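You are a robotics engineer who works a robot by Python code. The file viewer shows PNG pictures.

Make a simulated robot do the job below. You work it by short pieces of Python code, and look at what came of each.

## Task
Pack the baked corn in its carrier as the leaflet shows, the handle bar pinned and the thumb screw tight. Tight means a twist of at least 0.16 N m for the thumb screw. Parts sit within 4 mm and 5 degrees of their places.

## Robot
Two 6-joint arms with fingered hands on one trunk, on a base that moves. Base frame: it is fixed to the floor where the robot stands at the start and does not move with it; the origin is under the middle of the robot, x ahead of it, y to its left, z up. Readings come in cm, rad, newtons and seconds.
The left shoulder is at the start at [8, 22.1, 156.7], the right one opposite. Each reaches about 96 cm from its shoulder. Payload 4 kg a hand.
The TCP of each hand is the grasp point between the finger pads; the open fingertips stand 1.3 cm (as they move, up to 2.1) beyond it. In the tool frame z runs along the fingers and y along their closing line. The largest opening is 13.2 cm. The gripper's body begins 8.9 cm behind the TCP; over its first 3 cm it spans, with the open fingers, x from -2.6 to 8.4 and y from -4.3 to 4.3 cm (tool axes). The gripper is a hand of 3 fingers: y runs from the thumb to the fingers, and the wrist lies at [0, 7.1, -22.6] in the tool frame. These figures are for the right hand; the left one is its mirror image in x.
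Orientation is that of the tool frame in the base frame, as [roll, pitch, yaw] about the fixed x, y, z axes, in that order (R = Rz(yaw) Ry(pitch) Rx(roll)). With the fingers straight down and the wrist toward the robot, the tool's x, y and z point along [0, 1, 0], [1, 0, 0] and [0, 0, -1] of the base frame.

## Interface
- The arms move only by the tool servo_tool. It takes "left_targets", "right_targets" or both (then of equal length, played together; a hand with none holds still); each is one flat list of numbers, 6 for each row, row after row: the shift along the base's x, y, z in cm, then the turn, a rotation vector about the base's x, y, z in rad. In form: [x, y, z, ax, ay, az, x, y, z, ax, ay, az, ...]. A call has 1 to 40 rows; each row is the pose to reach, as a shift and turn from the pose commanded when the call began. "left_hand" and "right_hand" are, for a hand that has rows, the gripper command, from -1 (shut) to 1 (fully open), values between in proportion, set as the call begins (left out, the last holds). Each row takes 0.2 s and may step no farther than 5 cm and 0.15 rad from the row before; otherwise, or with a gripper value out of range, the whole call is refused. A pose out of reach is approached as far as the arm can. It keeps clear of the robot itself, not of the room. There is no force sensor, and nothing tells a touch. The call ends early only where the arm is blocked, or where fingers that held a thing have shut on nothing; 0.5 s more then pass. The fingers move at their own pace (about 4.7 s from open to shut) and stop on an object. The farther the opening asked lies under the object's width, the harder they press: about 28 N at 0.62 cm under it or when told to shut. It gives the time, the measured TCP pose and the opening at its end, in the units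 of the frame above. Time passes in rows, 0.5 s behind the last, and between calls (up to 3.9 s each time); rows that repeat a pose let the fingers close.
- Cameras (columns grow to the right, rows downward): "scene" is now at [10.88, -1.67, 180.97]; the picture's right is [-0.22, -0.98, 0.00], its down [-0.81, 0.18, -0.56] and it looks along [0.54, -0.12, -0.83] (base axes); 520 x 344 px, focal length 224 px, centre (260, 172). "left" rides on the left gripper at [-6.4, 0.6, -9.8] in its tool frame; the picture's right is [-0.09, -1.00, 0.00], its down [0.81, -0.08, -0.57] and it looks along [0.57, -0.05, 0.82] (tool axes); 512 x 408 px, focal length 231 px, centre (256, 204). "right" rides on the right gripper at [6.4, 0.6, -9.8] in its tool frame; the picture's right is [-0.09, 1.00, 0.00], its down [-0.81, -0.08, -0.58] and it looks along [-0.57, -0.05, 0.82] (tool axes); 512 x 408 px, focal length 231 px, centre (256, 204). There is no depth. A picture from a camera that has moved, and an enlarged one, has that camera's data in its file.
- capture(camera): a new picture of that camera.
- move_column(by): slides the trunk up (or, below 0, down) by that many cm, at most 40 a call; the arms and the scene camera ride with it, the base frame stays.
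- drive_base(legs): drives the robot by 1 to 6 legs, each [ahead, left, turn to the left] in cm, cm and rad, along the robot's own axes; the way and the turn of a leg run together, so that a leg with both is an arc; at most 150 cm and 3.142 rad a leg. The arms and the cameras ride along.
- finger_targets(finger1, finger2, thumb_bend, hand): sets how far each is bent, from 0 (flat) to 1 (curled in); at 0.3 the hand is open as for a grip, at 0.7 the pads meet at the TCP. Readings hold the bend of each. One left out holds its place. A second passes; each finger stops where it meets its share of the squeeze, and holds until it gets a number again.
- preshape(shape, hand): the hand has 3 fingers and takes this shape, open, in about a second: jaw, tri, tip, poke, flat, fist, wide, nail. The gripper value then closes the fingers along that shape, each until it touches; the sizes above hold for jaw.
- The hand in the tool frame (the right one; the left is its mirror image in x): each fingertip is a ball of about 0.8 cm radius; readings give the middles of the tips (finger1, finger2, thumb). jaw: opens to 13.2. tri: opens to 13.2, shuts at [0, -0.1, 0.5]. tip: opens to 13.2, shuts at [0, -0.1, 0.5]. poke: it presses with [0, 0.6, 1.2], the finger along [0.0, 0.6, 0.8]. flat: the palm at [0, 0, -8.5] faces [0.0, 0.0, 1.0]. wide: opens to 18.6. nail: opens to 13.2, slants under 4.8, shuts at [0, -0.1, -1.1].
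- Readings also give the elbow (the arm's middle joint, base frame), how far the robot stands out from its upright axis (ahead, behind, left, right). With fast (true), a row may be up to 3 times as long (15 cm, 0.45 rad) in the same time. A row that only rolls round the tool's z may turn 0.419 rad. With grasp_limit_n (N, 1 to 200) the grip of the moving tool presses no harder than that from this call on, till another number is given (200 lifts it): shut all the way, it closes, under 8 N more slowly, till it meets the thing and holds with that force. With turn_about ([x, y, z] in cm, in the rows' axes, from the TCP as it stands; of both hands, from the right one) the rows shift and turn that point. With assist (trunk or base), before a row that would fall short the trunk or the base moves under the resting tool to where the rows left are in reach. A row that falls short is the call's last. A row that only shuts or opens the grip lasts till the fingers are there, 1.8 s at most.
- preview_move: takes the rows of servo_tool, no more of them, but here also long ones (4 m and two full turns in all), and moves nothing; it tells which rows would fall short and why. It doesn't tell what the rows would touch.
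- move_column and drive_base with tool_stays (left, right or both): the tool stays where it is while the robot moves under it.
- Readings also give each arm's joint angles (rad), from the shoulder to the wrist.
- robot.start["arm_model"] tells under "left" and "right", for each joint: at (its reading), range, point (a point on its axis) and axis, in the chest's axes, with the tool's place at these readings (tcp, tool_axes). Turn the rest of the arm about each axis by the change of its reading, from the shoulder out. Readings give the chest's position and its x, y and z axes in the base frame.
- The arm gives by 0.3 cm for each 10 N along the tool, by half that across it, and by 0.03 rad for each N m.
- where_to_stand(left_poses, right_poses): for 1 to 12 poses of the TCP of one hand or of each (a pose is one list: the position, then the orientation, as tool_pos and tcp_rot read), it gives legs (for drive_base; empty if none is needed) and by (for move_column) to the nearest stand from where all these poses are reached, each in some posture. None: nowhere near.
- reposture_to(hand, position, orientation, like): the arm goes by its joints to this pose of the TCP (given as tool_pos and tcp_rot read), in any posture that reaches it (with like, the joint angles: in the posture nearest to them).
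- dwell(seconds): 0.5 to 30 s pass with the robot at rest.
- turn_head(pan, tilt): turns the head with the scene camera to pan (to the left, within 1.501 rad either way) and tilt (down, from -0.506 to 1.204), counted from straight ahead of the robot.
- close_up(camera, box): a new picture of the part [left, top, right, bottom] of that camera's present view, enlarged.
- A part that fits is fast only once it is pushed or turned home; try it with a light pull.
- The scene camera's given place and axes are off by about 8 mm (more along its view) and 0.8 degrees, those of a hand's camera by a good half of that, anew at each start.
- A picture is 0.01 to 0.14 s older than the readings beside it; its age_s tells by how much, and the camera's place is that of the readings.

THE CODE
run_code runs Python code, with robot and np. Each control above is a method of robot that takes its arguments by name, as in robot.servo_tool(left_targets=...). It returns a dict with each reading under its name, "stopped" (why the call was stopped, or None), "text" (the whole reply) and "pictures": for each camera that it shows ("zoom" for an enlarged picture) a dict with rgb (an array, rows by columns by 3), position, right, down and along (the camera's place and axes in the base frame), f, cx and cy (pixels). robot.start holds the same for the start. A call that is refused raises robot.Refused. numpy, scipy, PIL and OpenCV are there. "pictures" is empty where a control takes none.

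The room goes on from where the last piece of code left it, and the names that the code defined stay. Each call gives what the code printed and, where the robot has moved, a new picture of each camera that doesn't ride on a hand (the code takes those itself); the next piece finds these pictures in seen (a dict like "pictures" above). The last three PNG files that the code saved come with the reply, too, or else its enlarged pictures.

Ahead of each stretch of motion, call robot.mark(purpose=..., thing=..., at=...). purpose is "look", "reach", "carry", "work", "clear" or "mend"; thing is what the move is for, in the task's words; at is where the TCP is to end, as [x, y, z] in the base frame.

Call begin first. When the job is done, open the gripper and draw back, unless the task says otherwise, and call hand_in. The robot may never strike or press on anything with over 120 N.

Request:
begin()

```text
The code runs in /workdir/runs/start0.
time_s: 0.0
left_tool_pos: [31.84, 71.41, 103.4]
left_tcp_rot: [-3.139, 0.0, 1.571]
left_opening: 13.19
left_shape: jaw
left_bend: [0.3, 0.3, 0.3]
left_fingertips: [[-1.23, 7.43, 0.5], [1.22, 7.4, 0.55], [0.02, -7.54, 0.41]]
left_joint angles: [1.014, 0.578, 0.0, 1.066, -0.635, -1.976, -1.171]
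left_elbow: [20.43, 41.95, 127.61]
right_tool_pos: [38.6, -67.49, 102.32]
right_tcp_rot: [-3.141, -0.001, 1.571]
right_opening: 13.18
right_shape: jaw
right_bend: [0.3, 0.3, 0.3]
right_fingertips: [[1.19, 7.33, 0.47], [-1.23, 7.31, 0.47], [0.02, -7.49, 0.36]]
right_joint angles: [0.88, 0.609, 0.0, 0.981, -0.578, -2.009, -1.018]
right_elbow: [23.66, -41.02, 128.16]
trunk travel left (down, up): [-82.0, 2.0]
robot x, y, heading: [-0.65, -0.2, -0.001]
stands out: [52.3, 29.0, 76.6, 73.0]
chest position: [0.4, -0.03, 156.78]
chest axes: [[1.0, 0.0, -0.0022], [0.0, 1.0, -0.0001], [0.0022, 0.0001, 1.0]]
head pan, tilt: [-0.222, 0.979]
at 0 s; pictures: scene
```

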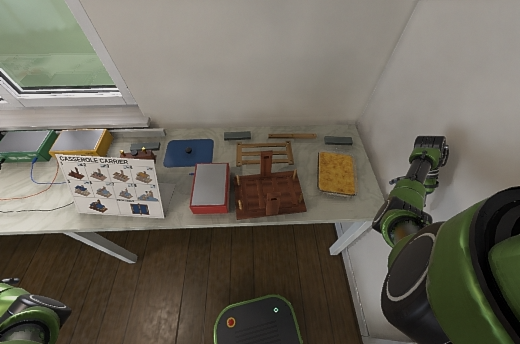

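```python
from PIL import Image
import numpy as np
def save(p,name,scale=1):
    im=Image.fromarray(np.asarray(p['rgb']).astype(np.uint8))
    if scale!=1: im=im.resize((int(im.width*scale),int(im.height*scale)),Image.LANCZOS)
    im.save(name)
r=robot.close_up(camera='scene',box=[50,145,170,225]); z=r['pictures']['zoom']; print(z['rgb'].shape, r['text']); save(z,'a.png')
r=robot.close_up(camera='scene',box=[220,125,370,225]); z=r['pictures']['zoom']; save(z,'b.png')
r=robot.close_up(camera='scene',box=[110,125,250,220]); z=r['pictures']['zoom']; save(z,'c.png')
print(robot.start['arm_model'])
```

```text
(344, 520, 3) 4.30 times; it has an f, cx and cy of its own
{'left': {'at': [1.01404, 0.57753, 0.0, 1.06622, -0.6346, -1.97606, -1.17146], 'range': [[-1.8675, 1.8675], [-1.15192, 2.16421], [0.0, 0.0], [0.03491, 2.56563], [-2.86234, 2.86234], [-2.00713, 2.00713], [-3.00197, 3.00197]], 'point': [[7.64, 22.07, 10.39], [7.66, 22.07, 0.03], [10.93, 27.28, -9.39], [20.22, 42.15, -29.28], [26.14, 51.65, -32.26], [38.4, 71.35, -30.53], [33.92, 71.35, -35.91]], 'axis': [[-0.0022, -0.0001, 1.0], [0.849, -0.5284, 0.0018], [0.0, 0.0, 0.0], [0.849, -0.5284, 0.0018], [-0.5269, -0.8467, -0.0741], [0.7078, -0.3888, -0.5898], [0.6402, 0.0, 0.7682]], 'slides': [False, False, False, False, False, False, False], 'tcp': [31.4, 71.35, -53.12], 'tool_axes': [[-0.0001, 1.0, 0.0], [1.0, 0.0001, 0.0034], [0.0034, 0.0, -1.0]]}, 'right': {'at': [0.88052, 0.60964, 0.0, 0.9807, -0.57805, -2.00835, -1.01805], 'range': [[-1.8675, 1.8675], [-1.15192, 2.16421], [0.0, 0.0], [0.03491, 2.56563], [-2.86234, 2.86234], [-2.00713, 2.00713], [-3.00197, 3.00197]], 'point': [[7.64, -22.1, 10.39], [7.66, -22.1, 0.03], [11.78, -27.06, -9.19], [23.38, -41.05, -28.51], [30.4, -49.54, -32.08], [45.21, -67.47, -31.59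], [40.72, -67.47, -36.97]], 'axis': [[0.0022, 0.0001, -1.0], [-0.771, -0.6368, -0.0017], [0.0, 0.0, 0.0], [-0.771, -0.6368, -0.0017], [0.6366, -0.7709, 0.0209], [-0.6537, -0.5251, 0.5448], [-0.6402, 0.0, -0.7682]], 'slides': [False, False, False, False, False, False, False], 'tcp': [38.21, -67.47, -54.17], 'tool_axes': [[-0.0001, 1.0, 0.0001], [1.0, 0.0001, 0.0033], [0.0033, 0.0001, -1.0]]}}
at 0 s; pictures: a.png, b.png, c.png
```

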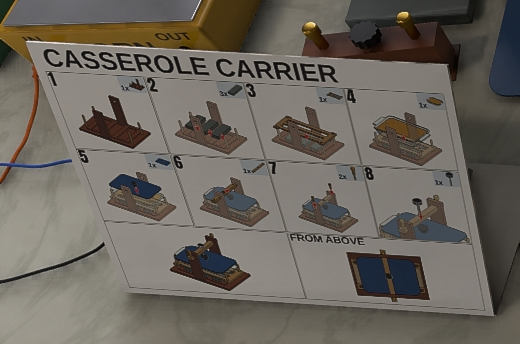

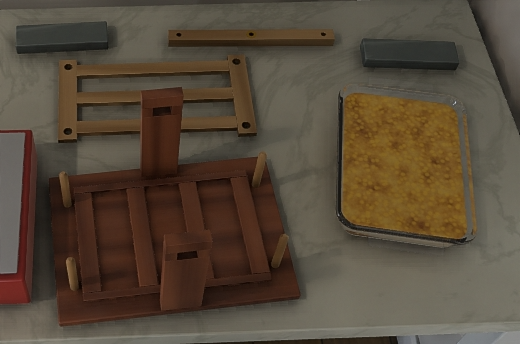

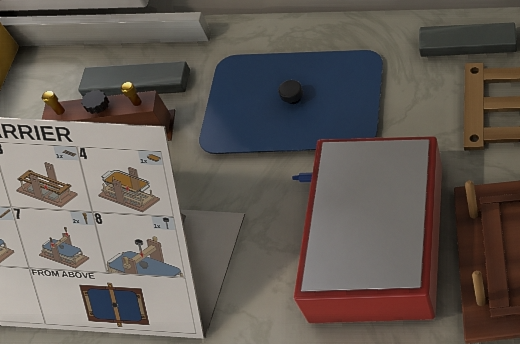

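```python
def zoom(box,name,cam='scene',scale=2):
    r=robot.close_up(camera=cam,box=box); z=r['pictures']['zoom']; save(z,name,scale); return z
z=zoom([58,158,112,194],'a.png',scale=2.5)
z=zoom([106,160,160,196],'b.png',scale=2.5)
z=zoom([65,178,119,214],'c.png',scale=2.5)
```

```text
at 0 s; pictures: a.png, b.png, c.png
```

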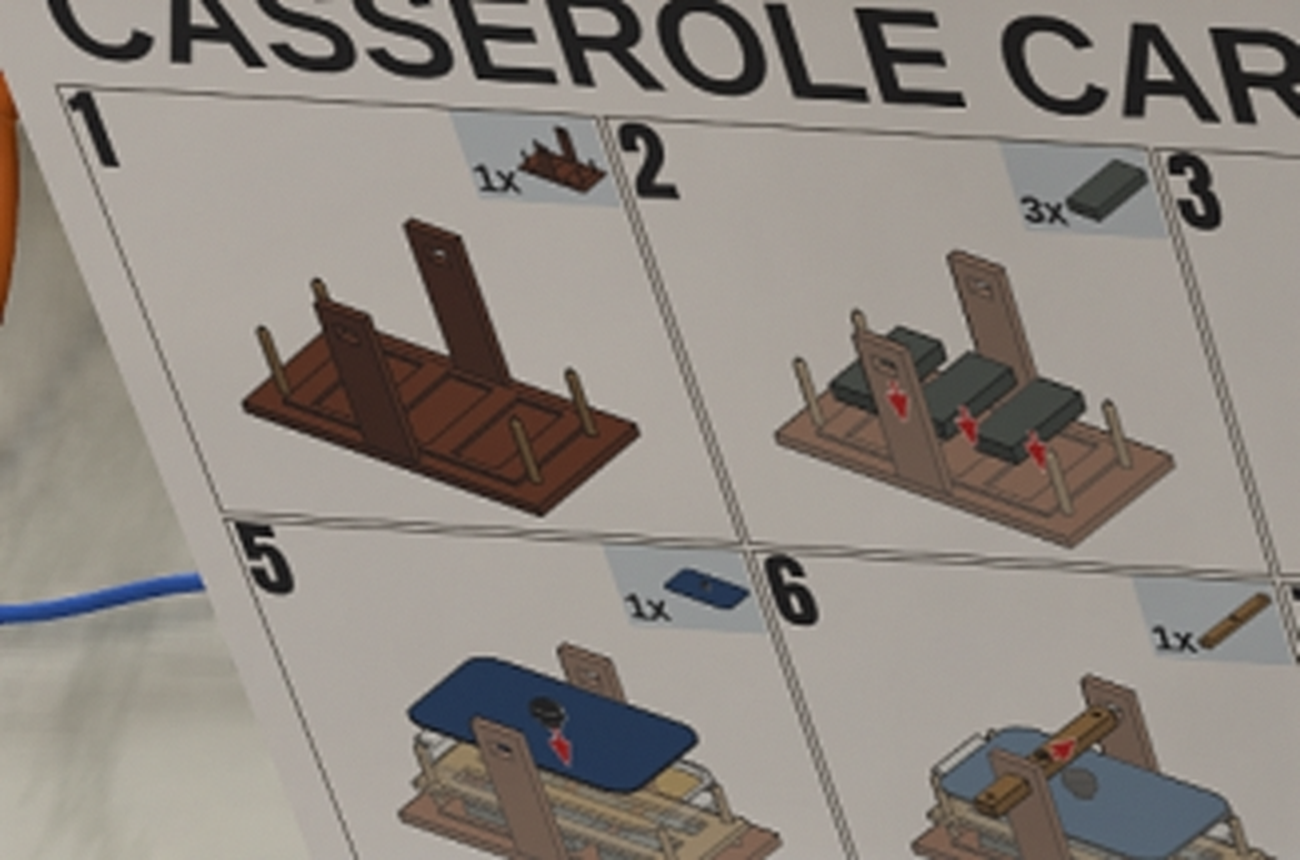

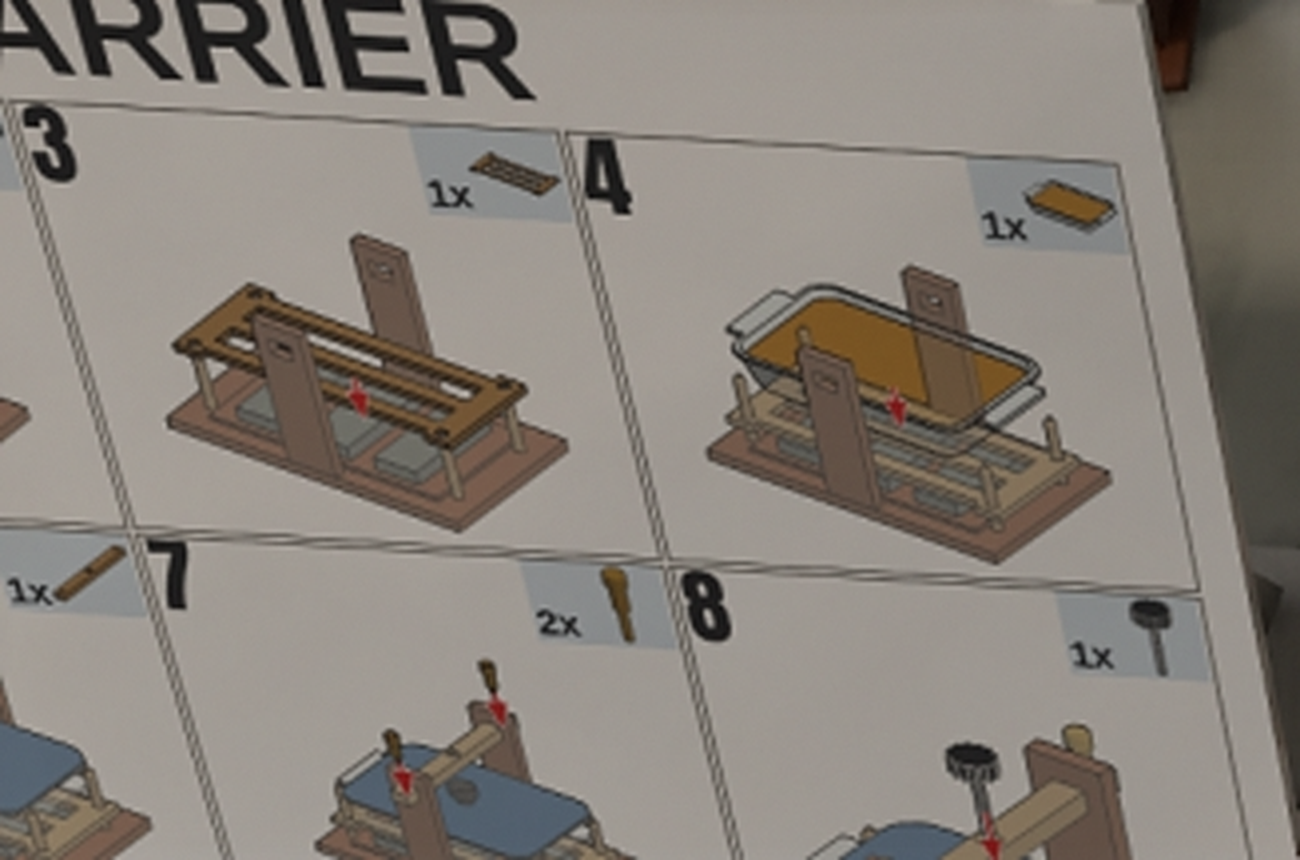

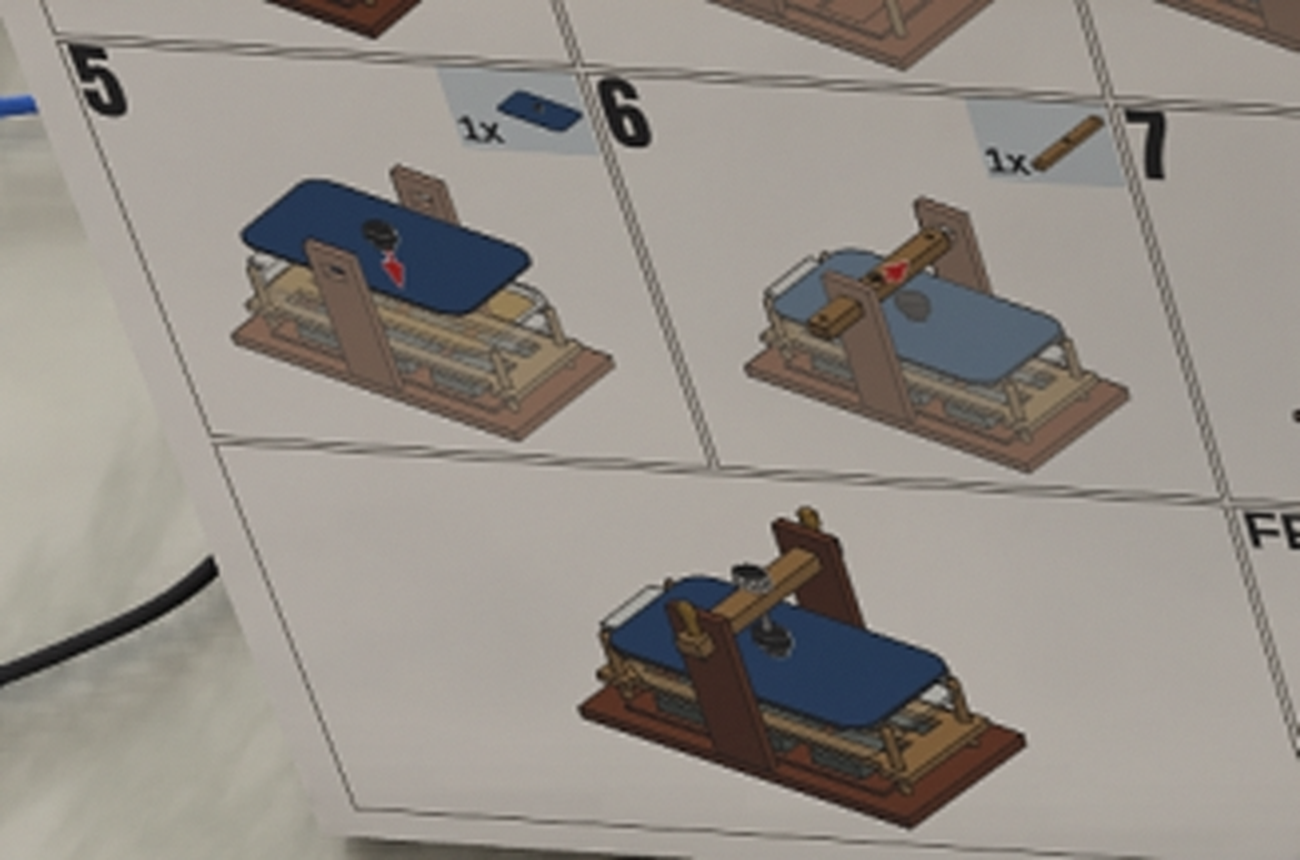

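```python
z=zoom([110,180,166,217],'a.png',scale=2.5)
z=zoom([112,134,166,170],'b.png',scale=2.5)
z=zoom([0,120,130,206],'c.png',scale=2)
```

```text
at 0 s; pictures: a.png, b.png, c.png
```

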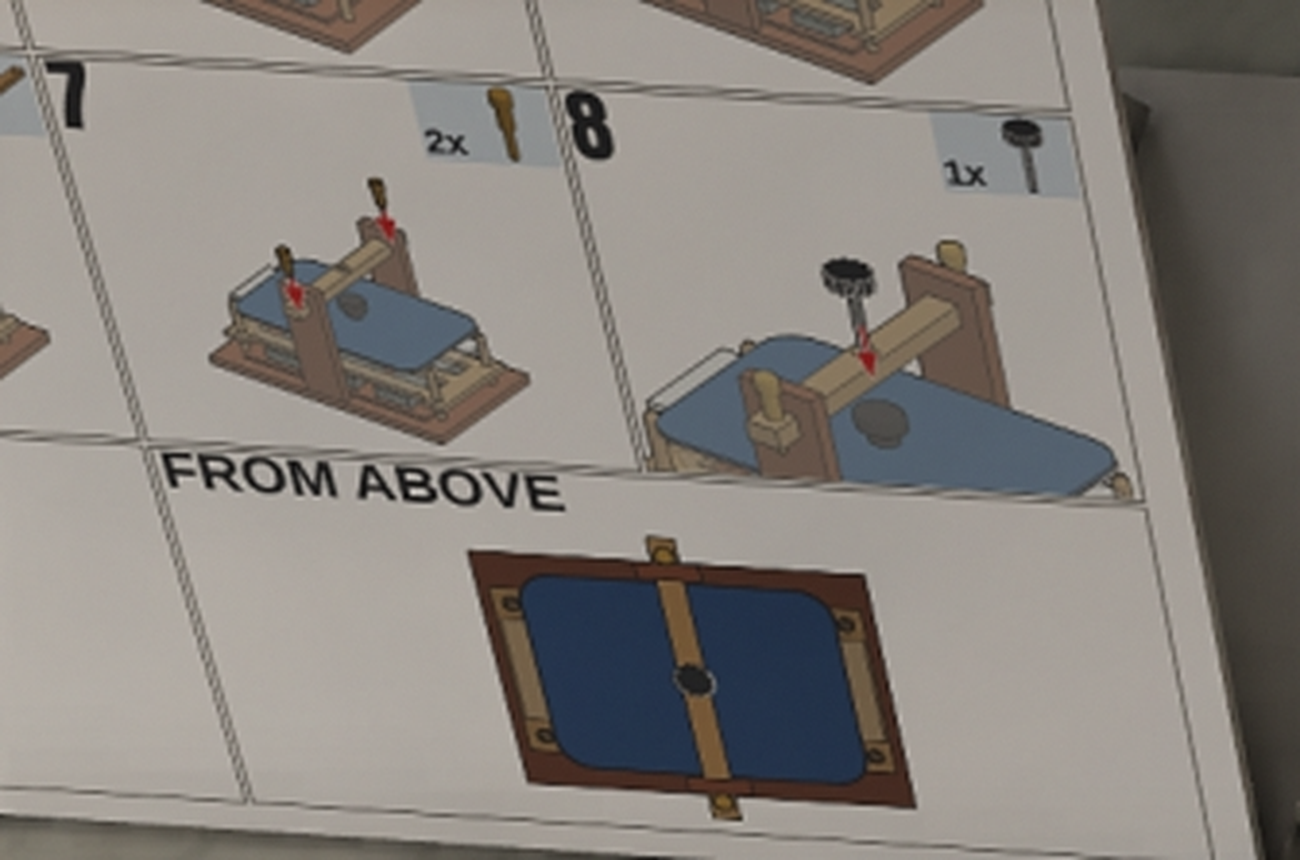

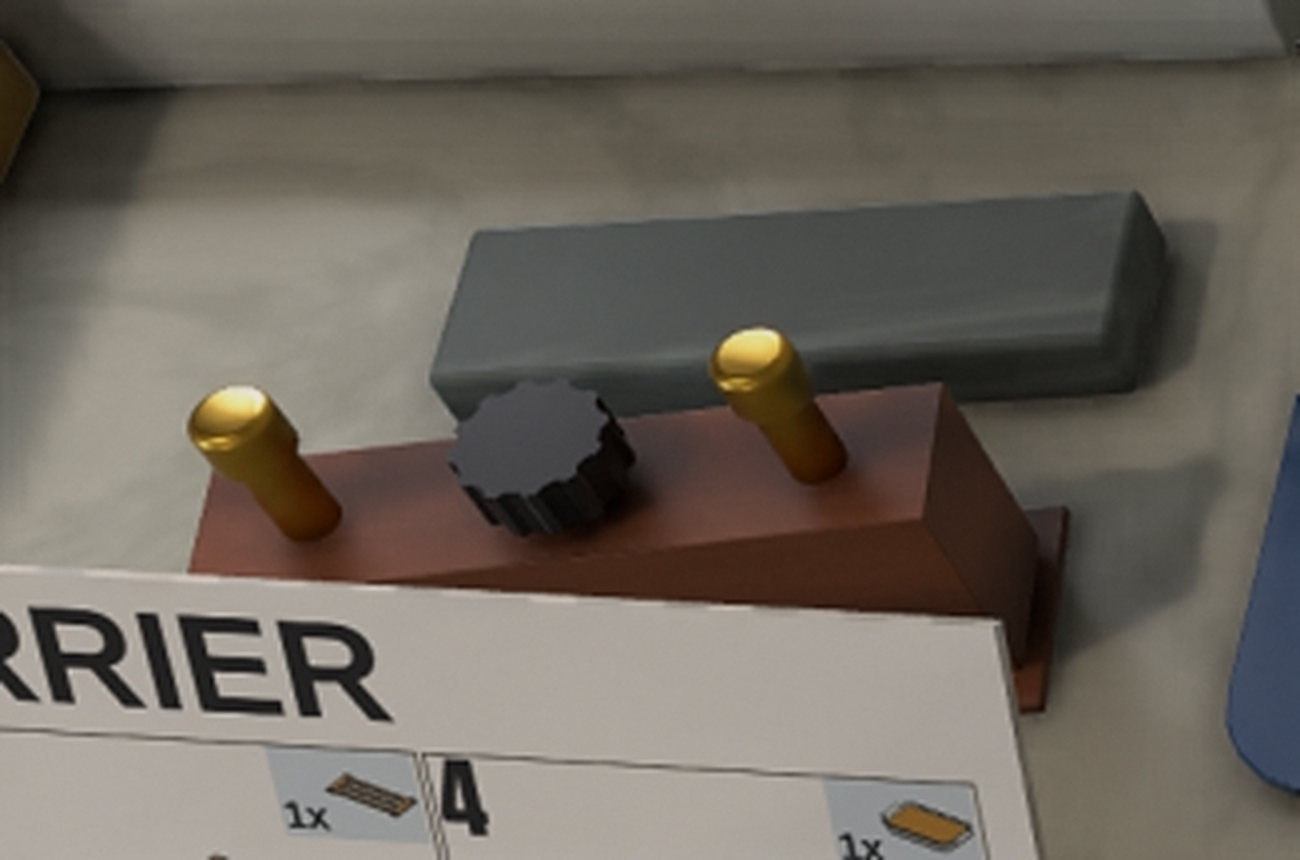

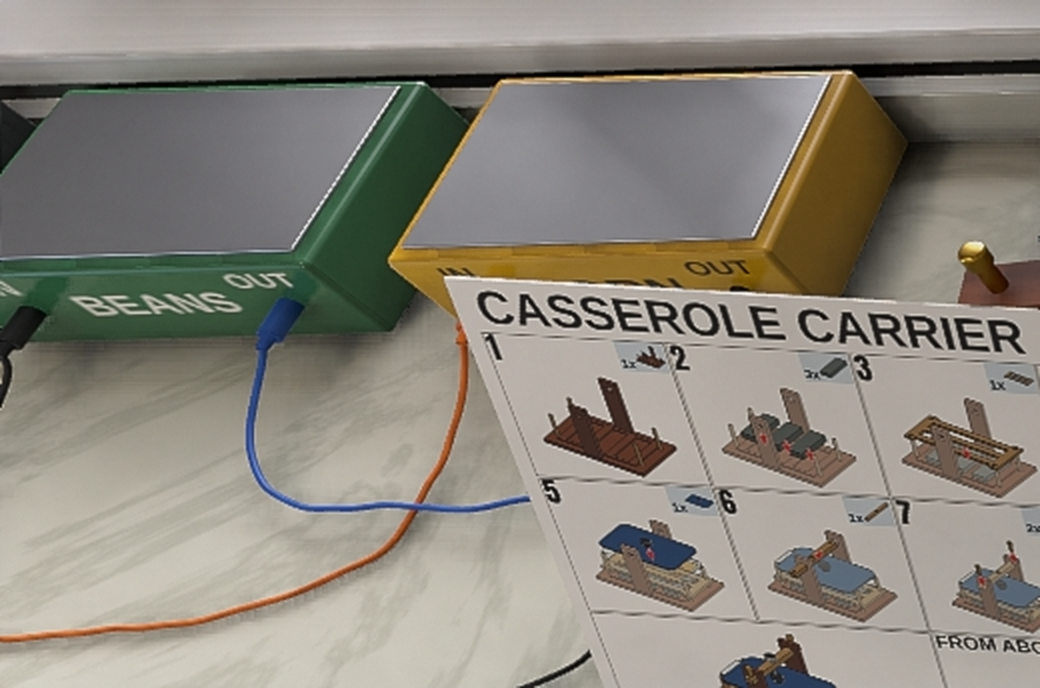

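```python
Z={}
Z['base0']=zoom([226,146,316,222],'a.png',scale=2.5)
Z['dish0']=zoom([300,130,372,202],'b.png',scale=2.5)
Z['rack0']=zoom([218,122,322,176],'c.png',scale=2.5)
for k,z in Z.items(): print(k,z['rgb'].shape,{a:z[a] for a in z if a!='rgb'})
print({a:b for a,b in robot.start['pictures']['scene'].items() if a!='rgb'})
```

```text
base0 (344, 520, 3) {'position': array([ 10.88,  -1.67, 180.97]), 'right': array([-2.204e-01, -9.754e-01,  6.000e-04]), 'down': array([-0.8106,  0.1829, -0.5562]), 'along': array([ 0.5425, -0.1231, -0.831 ]), 'f': 1013.5, 'cx': 210.2, 'cy': 117.7, 'age_s': 0.047}
dish0 (344, 520, 3) {'position': array([ 10.88,  -1.67, 180.97]), 'right': array([-2.204e-01, -9.754e-01,  6.000e-04]), 'down': array([-0.8106,  0.1829, -0.5562]), 'along': array([ 0.5425, -0.1231, -0.831 ]), 'f': 1069.9, 'cx': -103.1, 'cy': 200.7, 'age_s': 0.047}
rack0 (344, 520, 3) {'position': array([ 10.88,  -1.67, 180.97]), 'right': array([-2.204e-01, -9.754e-01,  6.000e-04]), 'down': array([-0.8106,  0.1829, -0.5562]), 'along': array([ 0.5425, -0.1231, -0.831 ]), 'f': 1119.6, 'cx': 210.0, 'cy': 287.0, 'age_s': 0.047}
{'position': array([ 10.88,  -1.67, 180.97]), 'right': array([-2.204e-01, -9.754e-01,  6.000e-04]), 'down': array([-0.8106,  0.1829, -0.5562]), 'along': array([ 0.5425, -0.1231, -0.831 ]), 'f': 223.9, 'cx': 260.0, 'cy': 172.0, 'age_s': 0.047}
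at 0 s; pictures: a.png, b.png, c.png
```

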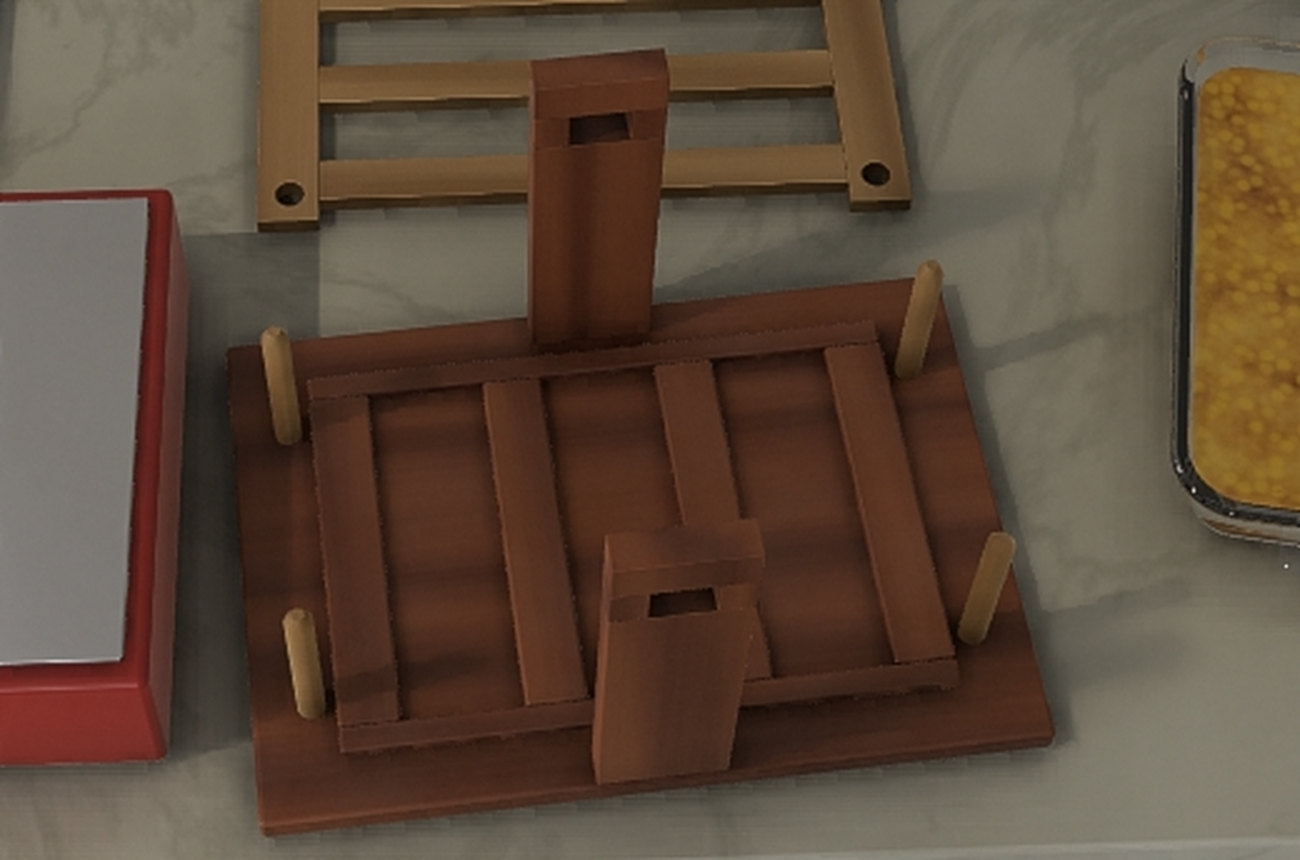

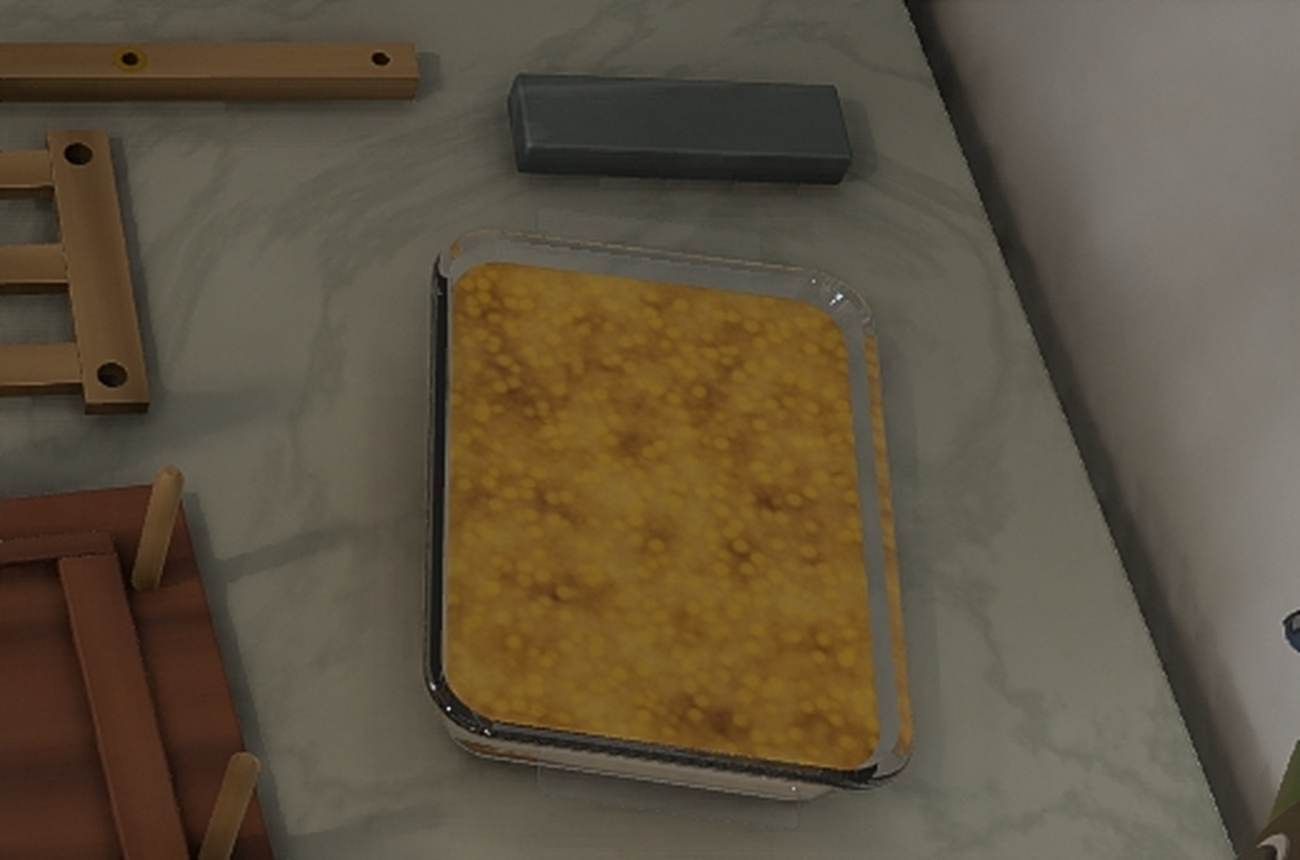

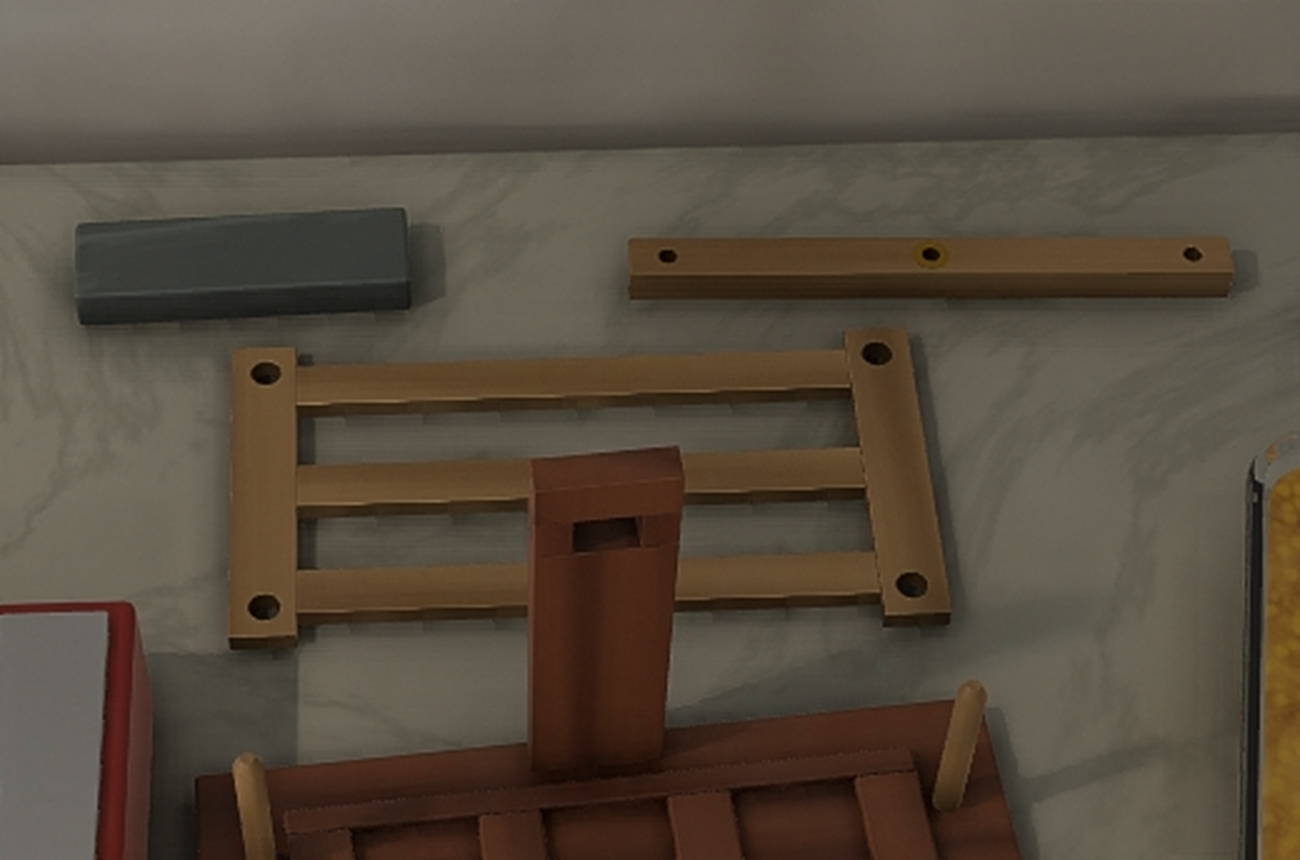

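```python
L0=robot.capture(camera='left')['pictures']['left']; save(L0,'a.png',2)
R0=robot.capture(camera='right')['pictures']['right']; save(R0,'b.png',2)
S0=robot.capture(camera='scene')['pictures']['scene']; save(S0,'c.png',2.5)
for z in (L0,R0): print({a:z[a] for a in z if a!='rgb'})
```

```text
{'position': array([ 32.35,  65.11, 113.03]), 'right': array([-9.956e-01, -9.350e-02,  4.000e-04]), 'down': array([-0.0761,  0.8139,  0.576 ]), 'along': array([-0.0542,  0.5734, -0.8175]), 'f': 231.0, 'cx': 256.0, 'cy': 204.0, 'age_s': 0.045}
{'position': array([ 39.29, -61.04, 112.23]), 'right': array([ 0.9957, -0.093 , -0.0028]), 'down': array([-0.0746, -0.8157,  0.5735]), 'along': array([-0.0557, -0.5709, -0.8192]), 'f': 231.0, 'cx': 256.0, 'cy': 204.0, 'age_s': 0.013}
at 0 s; pictures: a.png, b.png, c.png
```

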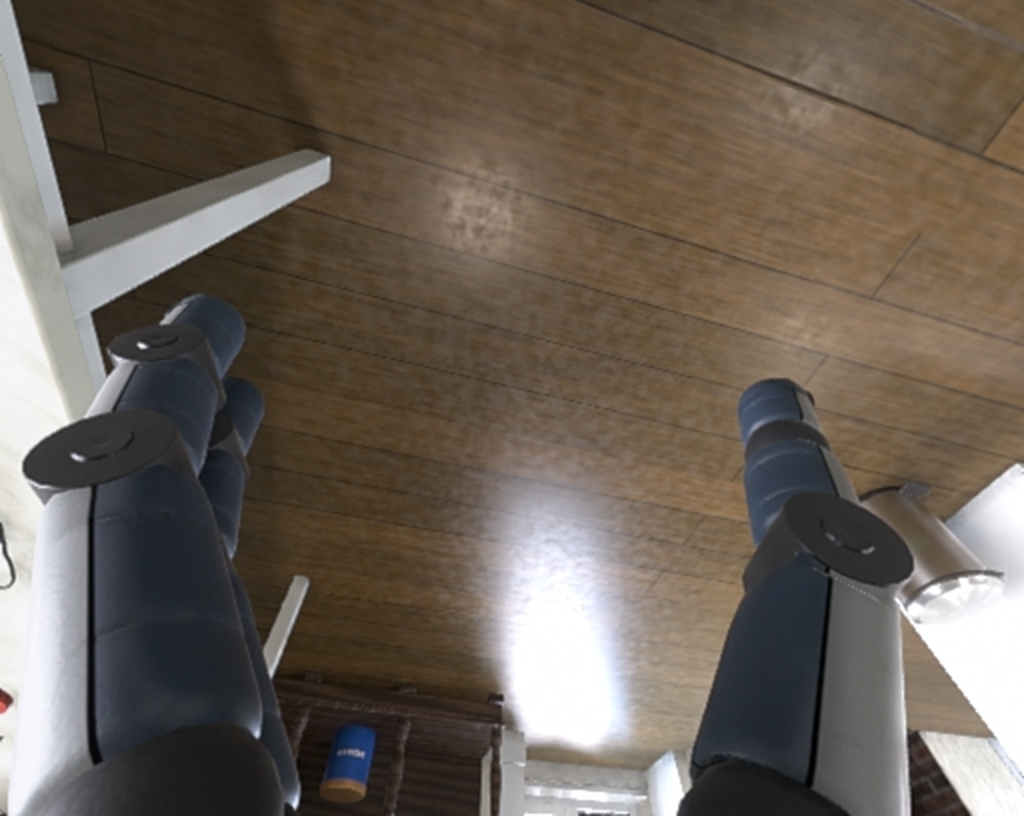

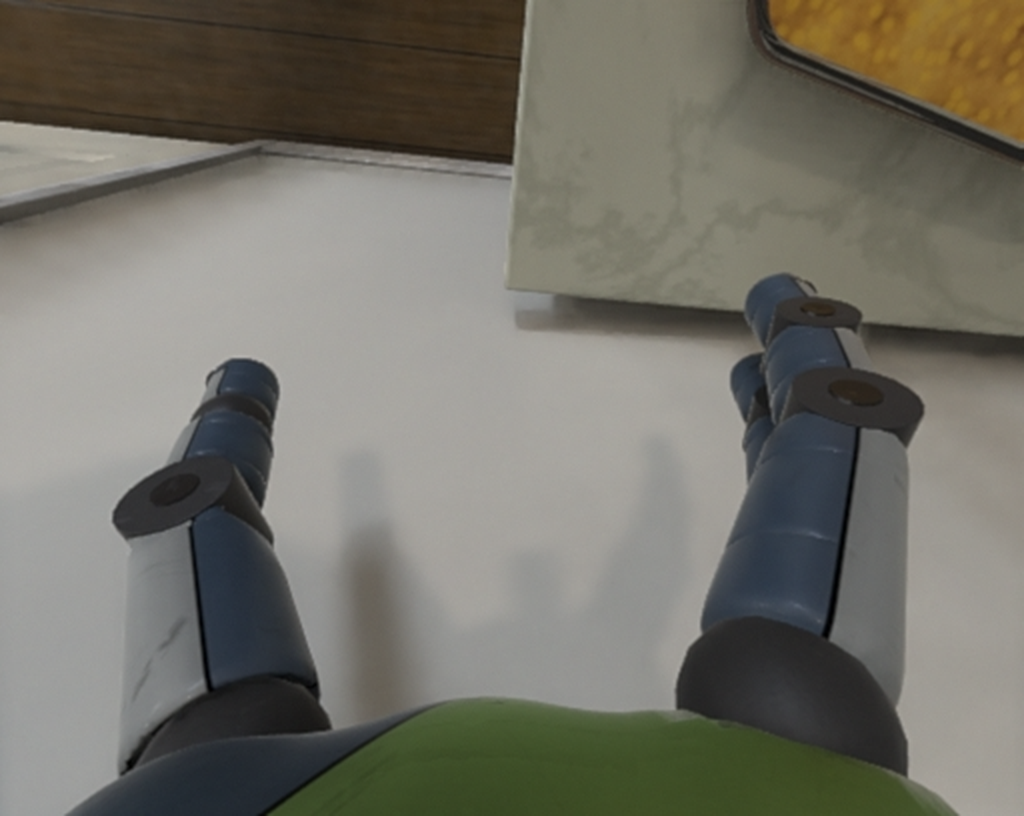

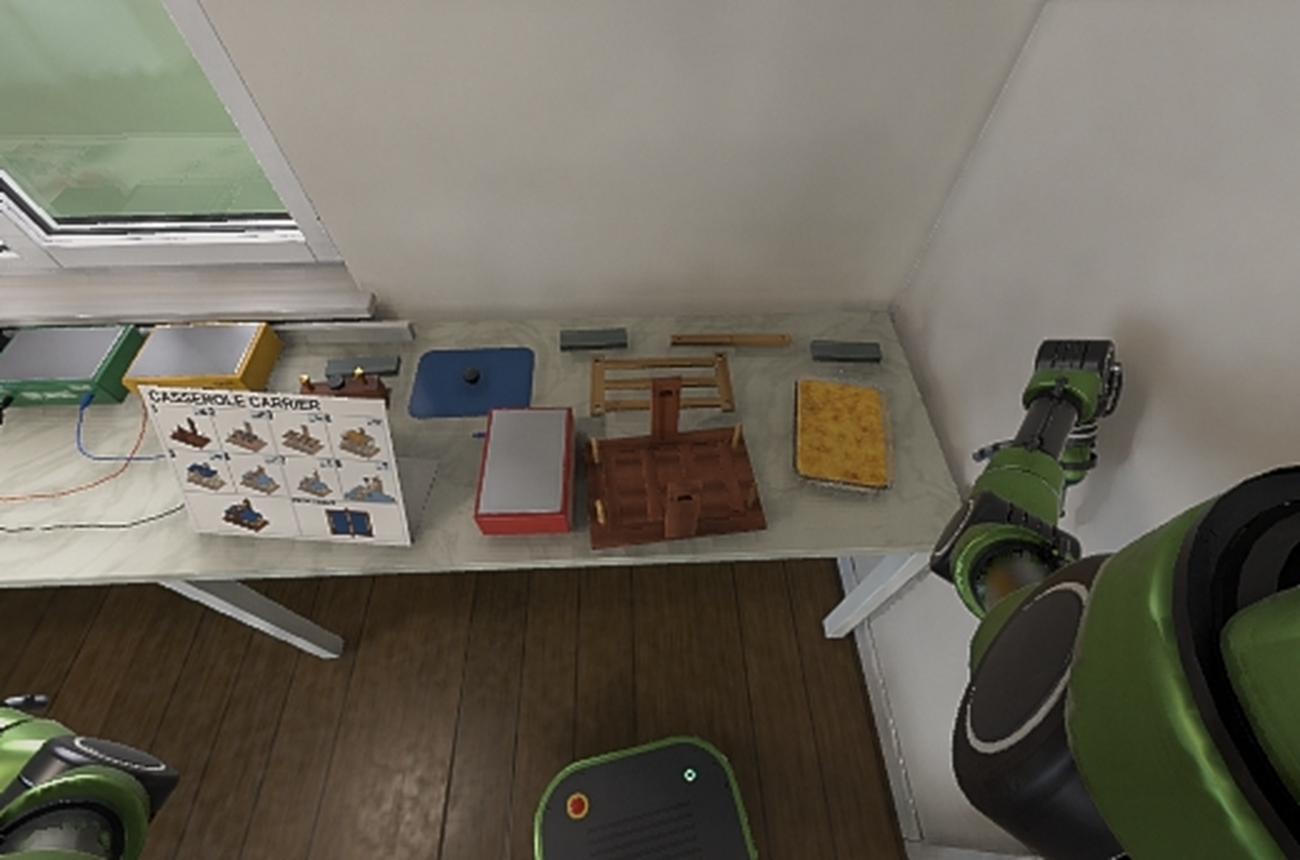

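```python
from scipy.spatial.transform import Rotation as Rot
np.set_printoptions(precision=3,suppress=True,linewidth=160)
def ray(p,u,v,s=1):
    u=u/s; v=v/s
    d=np.array(p['along'])+np.array(p['right'])*(u-p['cx'])/p['f']+np.array(p['down'])*(v-p['cy'])/p['f']
    return np.array(p['position'],float), d/np.linalg.norm(d)
def onz(p,u,v,z,s=1):
    o,d=ray(p,u,v,s); return o+d*(z-o[2])/d[2]
def proj(p,X,s=1):
    d=np.asarray(X,float)-np.array(p['position']); a=d@np.array(p['along'])
    return np.stack([(p['cx']+p['f']*(d@np.array(p['right']))/a)*s,(p['cy']+p['f']*(d@np.array(p['down']))/a)*s],-1)
def tri(rays):
    A=np.zeros((3,3));b=np.zeros(3)
    for o,d in rays:
        M=np.eye(3)-np.outer(d,d);A+=M;b+=M@o
    X=np.linalg.solve(A,b)
    return X,[np.linalg.norm(np.cross(X-o,d)) for o,d in rays]
def inter(a,b,c,d):
    l1=np.cross([*a,1],[*b,1]);l2=np.cross([*c,1],[*d,1]);x=np.cross(l1,l2);return x[:2]/x[2]
c=inter((0,583),(920,547),(890,311),(960,490)); print(c)
print(tri([ray(S0,*c,2.5),ray(R0,508,288,2)]))
print(tri([ray(Z['dish0'],870,765,2.5),ray(R0,776,35,2)]))
```

```text
[981.352 544.599]
(array([ 37.661, -73.629,  78.369]), [np.float64(0.07950542169324755), np.float64(0.07950542169324672)])
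(array([ 53.036, -60.185,  80.761]), [np.float64(0.2843083861266299), np.float64(0.2843083861266337)])
at 0 s; pictures: none, as the robot has not moved
```

```python
import cv2
def ortho(p,z,x0,x1,y0,y1,res=10,name=None,grid=5,yaw=0,org=(0,0)):
    # image: up=+x, left=+y
    xs=np.arange(x1,x0,-1/res); ys=np.arange(y1,y0,-1/res)
    X,Y=np.meshgrid(xs,ys,indexing='ij')
    c,s=np.cos(yaw),np.sin(yaw)
    P=np.stack([org[0]+c*X-s*Y,org[1]+s*X+c*Y,np.full_like(X,z)],-1)
    uv=(proj(p,P)-0.5).astype(np.float32)
    im=cv2.remap(np.asarray(p['rgb']).astype(np.uint8),uv[...,0],uv[...,1],cv2.INTER_CUBIC)
    if grid:
        ov=im.copy()
        for x in np.arange(np.ceil(x0/grid)*grid,x1,grid):
            r=int(round((x1-x)*res)); cv2.line(ov,(0,r),(im.shape[1],r),(0,255,255),1); cv2.putText(im,'%g'%x,(2,r-2),0,0.4,(255,255,0),1);cv2.putText(ov,'%g'%x,(2,r-2),0,0.4,(255,255,0),1)
        for y in np.arange(np.ceil(y0/grid)*grid,y1,grid):
            cc=int(round((y1-y)*res)); cv2.line(ov,(cc,0),(cc,im.shape[0]),(0,255,255),1); cv2.putText(im,'%g'%y,(cc+2,12),0,0.4,(255,255,0),1);cv2.putText(ov,'%g'%y,(cc+2,12),0,0.4,(255,255,0),1)
        im=cv2.addWeighted(im,0.75,ov,0.25,0)
    if name: Image.fromarray(im).save(name)
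    return im
ortho(S0,77,20,125,-85,70,8,'a.png',10)
for n,uv in dict(fl=(0,583),fr=(920,547),br=(890,311),bl=(400,322),basefront=(640,745),legR=(833,637),legL=(335,655)).items(): print(n,onz(S0,*uv,77,2.5),onz(S0,*uv,0,2.5))
```

```text
fl [ 71.849 110.315  77.   ] [117.003 193.251   0.   ]
fr [ 40.168 -62.645  77.   ] [  61.858 -107.802    0.   ]
br [101.401 -86.335  77.   ] [ 168.44  -149.037    0.   ]
bl [125.389  38.147  77.   ] [210.194  67.636   0.   ]
basefront [19.084 -1.92  77.   ] [25.16  -2.105  0.   ]
legR [ 28.001 -39.221  77.   ] [ 40.68  -67.031   0.   ]
legL [44.458 47.543 77.   ] [69.327 83.99   0.   ]
at 0 s; pictures: a.png
```

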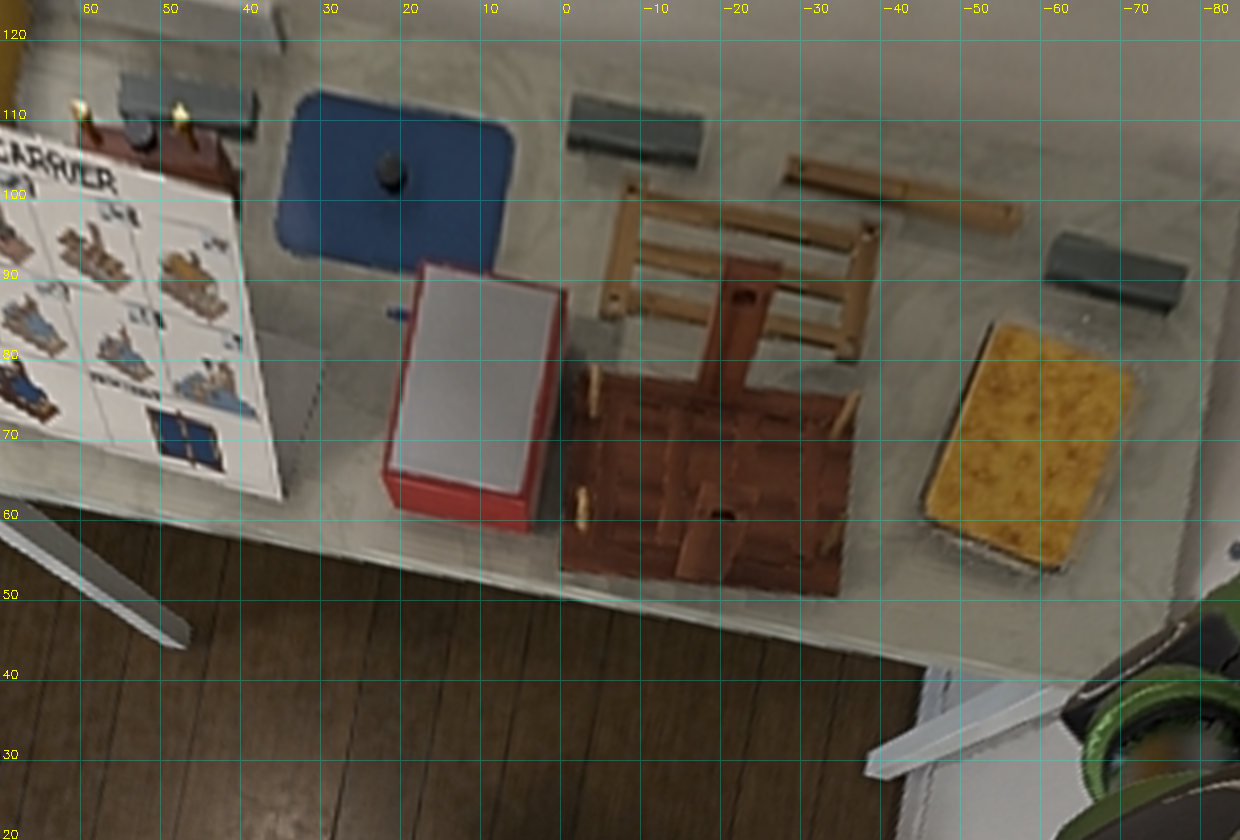

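```python
AM=robot.start['arm_model']
IDX=[0,1,3,4,5,6]
def rv(a): 
    a=np.asarray(a,float); th=np.linalg.norm(a)
    if th<1e-12: return np.eye(3)
    k=a/th; K=np.array([[0,-k[2],k[1]],[k[2],0,-k[0]],[-k[1],k[0],0]])
    return np.eye(3)+np.sin(th)*K+(1-np.cos(th))*K@K
def logR(R): return Rot.from_matrix(R).as_rotvec()
def Rz(a): return rv([0,0,a])
def eul(R): return Rot.from_matrix(R).as_euler('xyz')
def fromeul(e): return Rot.from_euler('xyz',e).as_matrix()
MOD={}
for h in ('left','right'):
    m=AM[h]; U,_,Vt=np.linalg.svd(np.array(m['tool_axes']).T)
    MOD[h]=dict(at=np.array(m['at'])[IDX],rng=np.array(m['range'])[IDX],pt=np.array(m['point'])[IDX],ax=np.array([np.array(m['axis'][i])/np.linalg.norm(m['axis'][i]) for i in IDX]),tcp=np.array(m['tcp']),R=U@Vt)
def fk(h,q):
    m=MOD[h];R=np.eye(3);t=np.zeros(3);P=[];A=[]
    for i in range(6):
        P.append(R@m['pt'][i]+t);A.append(R@m['ax'][i])
        Ri=rv(m['ax'][i]*(q[i]-m['at'][i])); ti=m['pt'][i]-Ri@m['pt'][i]
        t=R@ti+t;R=R@Ri
    return R@m['tcp']+t,R@m['R'],np.array(P),np.array(A)
for h in MOD:
    p,R,P,A=fk(h,np.zeros(6)); print(h,p,'\n',R,'\n',P,'\n',A)
print({k:v for k,v in robot.start.items() if k not in('pictures','arm_model','text')})
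D=np.array([[0,1,0],[1,0,0],[0,0,-1.]]).T
def down(yawdeg): return Rz(np.radians(yawdeg))@D   # yaw: direction of tool y (thumb->fingers)
for pos in ([108.5,-9.5,78.5],[90,-69,78.5],[111,46.5,78.5]):
  for y in (-10,170):
    for h in ('left','right'):
        r=robot.where_to_stand(**{h+'_poses':[list(pos)+list(eul(down(y)))]}); print(pos,y,h,r['text'])
```

```text
left [ 16.946  22.081 -93.487] 
 [[-0.     0.765  0.644]
 [ 1.     0.     0.   ]
 [ 0.     0.644 -0.765]] 
 [[  7.64   22.07   10.39 ]
 [  7.66   22.073   0.03 ]
 [ 11.537  22.077 -37.453]
 [  7.76   22.077 -48.404]
 [  7.815  22.081 -71.671]
 [  7.832  22.079 -78.672]] 
 [[-0.002 -0.     1.   ]
 [ 0.    -1.    -0.   ]
 [ 0.    -1.    -0.   ]
 [-0.002 -0.     1.   ]
 [ 0.    -1.    -0.   ]
 [-0.002 -0.     1.   ]]
right [ 16.953 -22.1   -93.477] 
 [[-0.     0.765  0.645]
 [ 1.     0.     0.   ]
 [ 0.     0.645 -0.765]] 
 [[  7.64  -22.1    10.39 ]
 [  7.662 -22.102   0.03 ]
 [ 11.539 -22.096 -37.463]
 [  7.764 -22.096 -48.411]
 [  7.821 -22.096 -71.671]
 [  7.835 -22.1   -78.679]] 
 [[ 0.002  0.    -1.   ]
 [ 0.    -1.    -0.   ]
 [ 0.    -1.    -0.   ]
 [ 0.002 -0.    -1.   ]
 [ 0.    -1.    -0.   ]
 [ 0.002  0.    -1.   ]]
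{'stopped': None, 'time_s': 0.0, 'left_tool_pos': [31.84, 71.41, 103.4], 'left_tcp_rot': [-3.139, 0.0, 1.571], 'left_opening': 13.19, 'left_shape': 'jaw', 'left_bend': [0.3, 0.3, 0.3], 'left_fingertips': [[-1.23, 7.43, 0.5], [1.22, 7.4, 0.55], [0.02, -7.54, 0.41]], 'left_joint angles': [1.014, 0.578, 0.0, 1.066, -0.635, -1.976, -1.171], 'left_elbow': [20.43, 41.95, 127.61], 'right_tool_pos': [38.6, -67.49, 102.32], 'right_tcp_rot': [-3.141, -0.001, 1.571], 'right_opening': 13.18, 'right_shape': 'jaw', 'right_bend': [0.3, 0.3, 0.3], 'right_fingertips': [[1.19, 7.33, 0.47], [-1.23, 7.31, 0.47], [0.02, -7.49, 0.36]], 'right_joint angles': [0.88, 0.609, 0.0, 0.981, -0.578, -2.009, -1.018], 'right_elbow': [23.66, -41.02, 128.16], 'trunk travel left (down, up)': [-82.0, 2.0], 'robot x, y, heading': [-0.65, -0.2, -0.001], 'stands out': [52.3, 29.0, 76.6, 73.0], 'chest position': [0.4, -0.03, 156.78], 'chest axes': [[1.0, 0.0, -0.0022], [0.0, 1.0, -0.0001], [0.0022, 0.0001, 1.0]], 'head pan, tilt': [-0.222, 0.979]}
[108.5, -9.5, 78.5] -10 left legs: None
by: None
[108.5, -9.5, 78.5] -10 right legs: [[52.5, 15.0, 0.0], [0.0, 0.0, 0.262]]
by: -10.0
[108.5, -9.5, 78.5] 170 left legs: [[45.0, -15.0, 0.0]]
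by: -30.0
[108.5, -9.5, 78.5] 170 right legs: [[45.0, 0.0, 0.0]]
by: -30.0
[90, -69, 78.5] -10 left legs: None
by: None
[90, -69, 78.5] -10 right legs: [[45.0, -22.5, 0.0], [0.0, 0.0, 0.262]]
by: -10.0
[90, -69, 78.5] 170 left legs: [[30.0, -37.5, 0.0], [0.0, 0.0, -0.524]]
by: -50.0
[90, -69, 78.5] 170 right legs: [[30.0, -22.5, 0.0]]
by: -30.0
[111, 46.5, 78.5] -10 left legs: [[52.5, 22.5, 0.0], [0.0, 0.0, -0.524]]
by: -10.0
[111, 46.5, 78.5] -10 right legs: [[60.0, 37.5, 0.0]]
by: -20.0
[111, 46.5, 78.5] 170 left legs: [[52.5, 15.0, 0.0]]
by: -20.0
[111, 46.5, 78.5] 170 right legs: [[52.5, 45.0, 0.0]]
by: -30.0
at 0 s; pictures: scene
```

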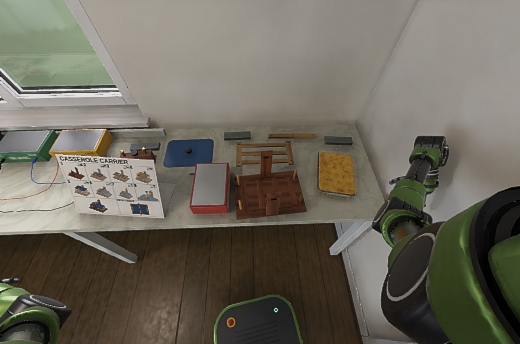

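```python
import pickle
def mosaic(cam,box,k=6):
    base=robot.capture(camera=cam)['pictures'][cam]
    H,W=base['rgb'].shape[:2]; tw,th=W/k,H/k
    l,t,r,b=box
    out=np.zeros((int((b-t)*k),int((r-l)*k),3),np.float32); wt=np.zeros(out.shape[:2],np.float32)
    F=base['f']*k; CX=(base['cx']-l)*k; CY=(base['cy']-t)*k
    nx=max(1,int(np.ceil((r-l-4)/(tw-4)))); ny=max(1,int(np.ceil((b-t-4)/(th-4))))
    for x in np.linspace(l,r-tw,nx):
        for y in np.linspace(t,b-th,ny):
            bx=[int(max(0,np.floor(x))),int(max(0,np.floor(y))),int(min(W,np.ceil(x+tw))),int(min(H,np.ceil(y+th)))]
            z=robot.close_up(camera=cam,box=bx)['pictures']['zoom']
            s=F/z['f']
            M=np.array([[s,0,(0.5-z['cx'])*s+CX-0.5],[0,s,(0.5-z['cy'])*s+CY-0.5]])
            h,w=z['rgb'].shape[:2]
            m=np.minimum.outer(np.minimum(np.arange(h),np.arange(h)[::-1]),np.minimum(np.arange(w),np.arange(w)[::-1])).clip(0,12).astype(np.float32)+0.01
            ww=cv2.warpAffine(m,M,out.shape[1::-1])
            out+=cv2.warpAffine(z['rgb'].astype(np.float32),M,out.shape[1::-1],flags=cv2.INTER_CUBIC,borderMode=cv2.BORDER_REPLICATE)*ww[...,None]; wt+=ww
    p=dict(base); p.update(rgb=(out/np.maximum(wt,1e-6)[...,None]).clip(0,255).astype(np.uint8),f=F,cx=CX,cy=CY,cam=cam)
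    return p
import time; t0=time.time()
P={}
P['s0']=mosaic('scene',[45,115,390,235]); print(time.time()-t0)
save(P['s0'],'a.png')
```

```text
5.721151828765869
at 0 s; pictures: none, as the robot has not moved
```

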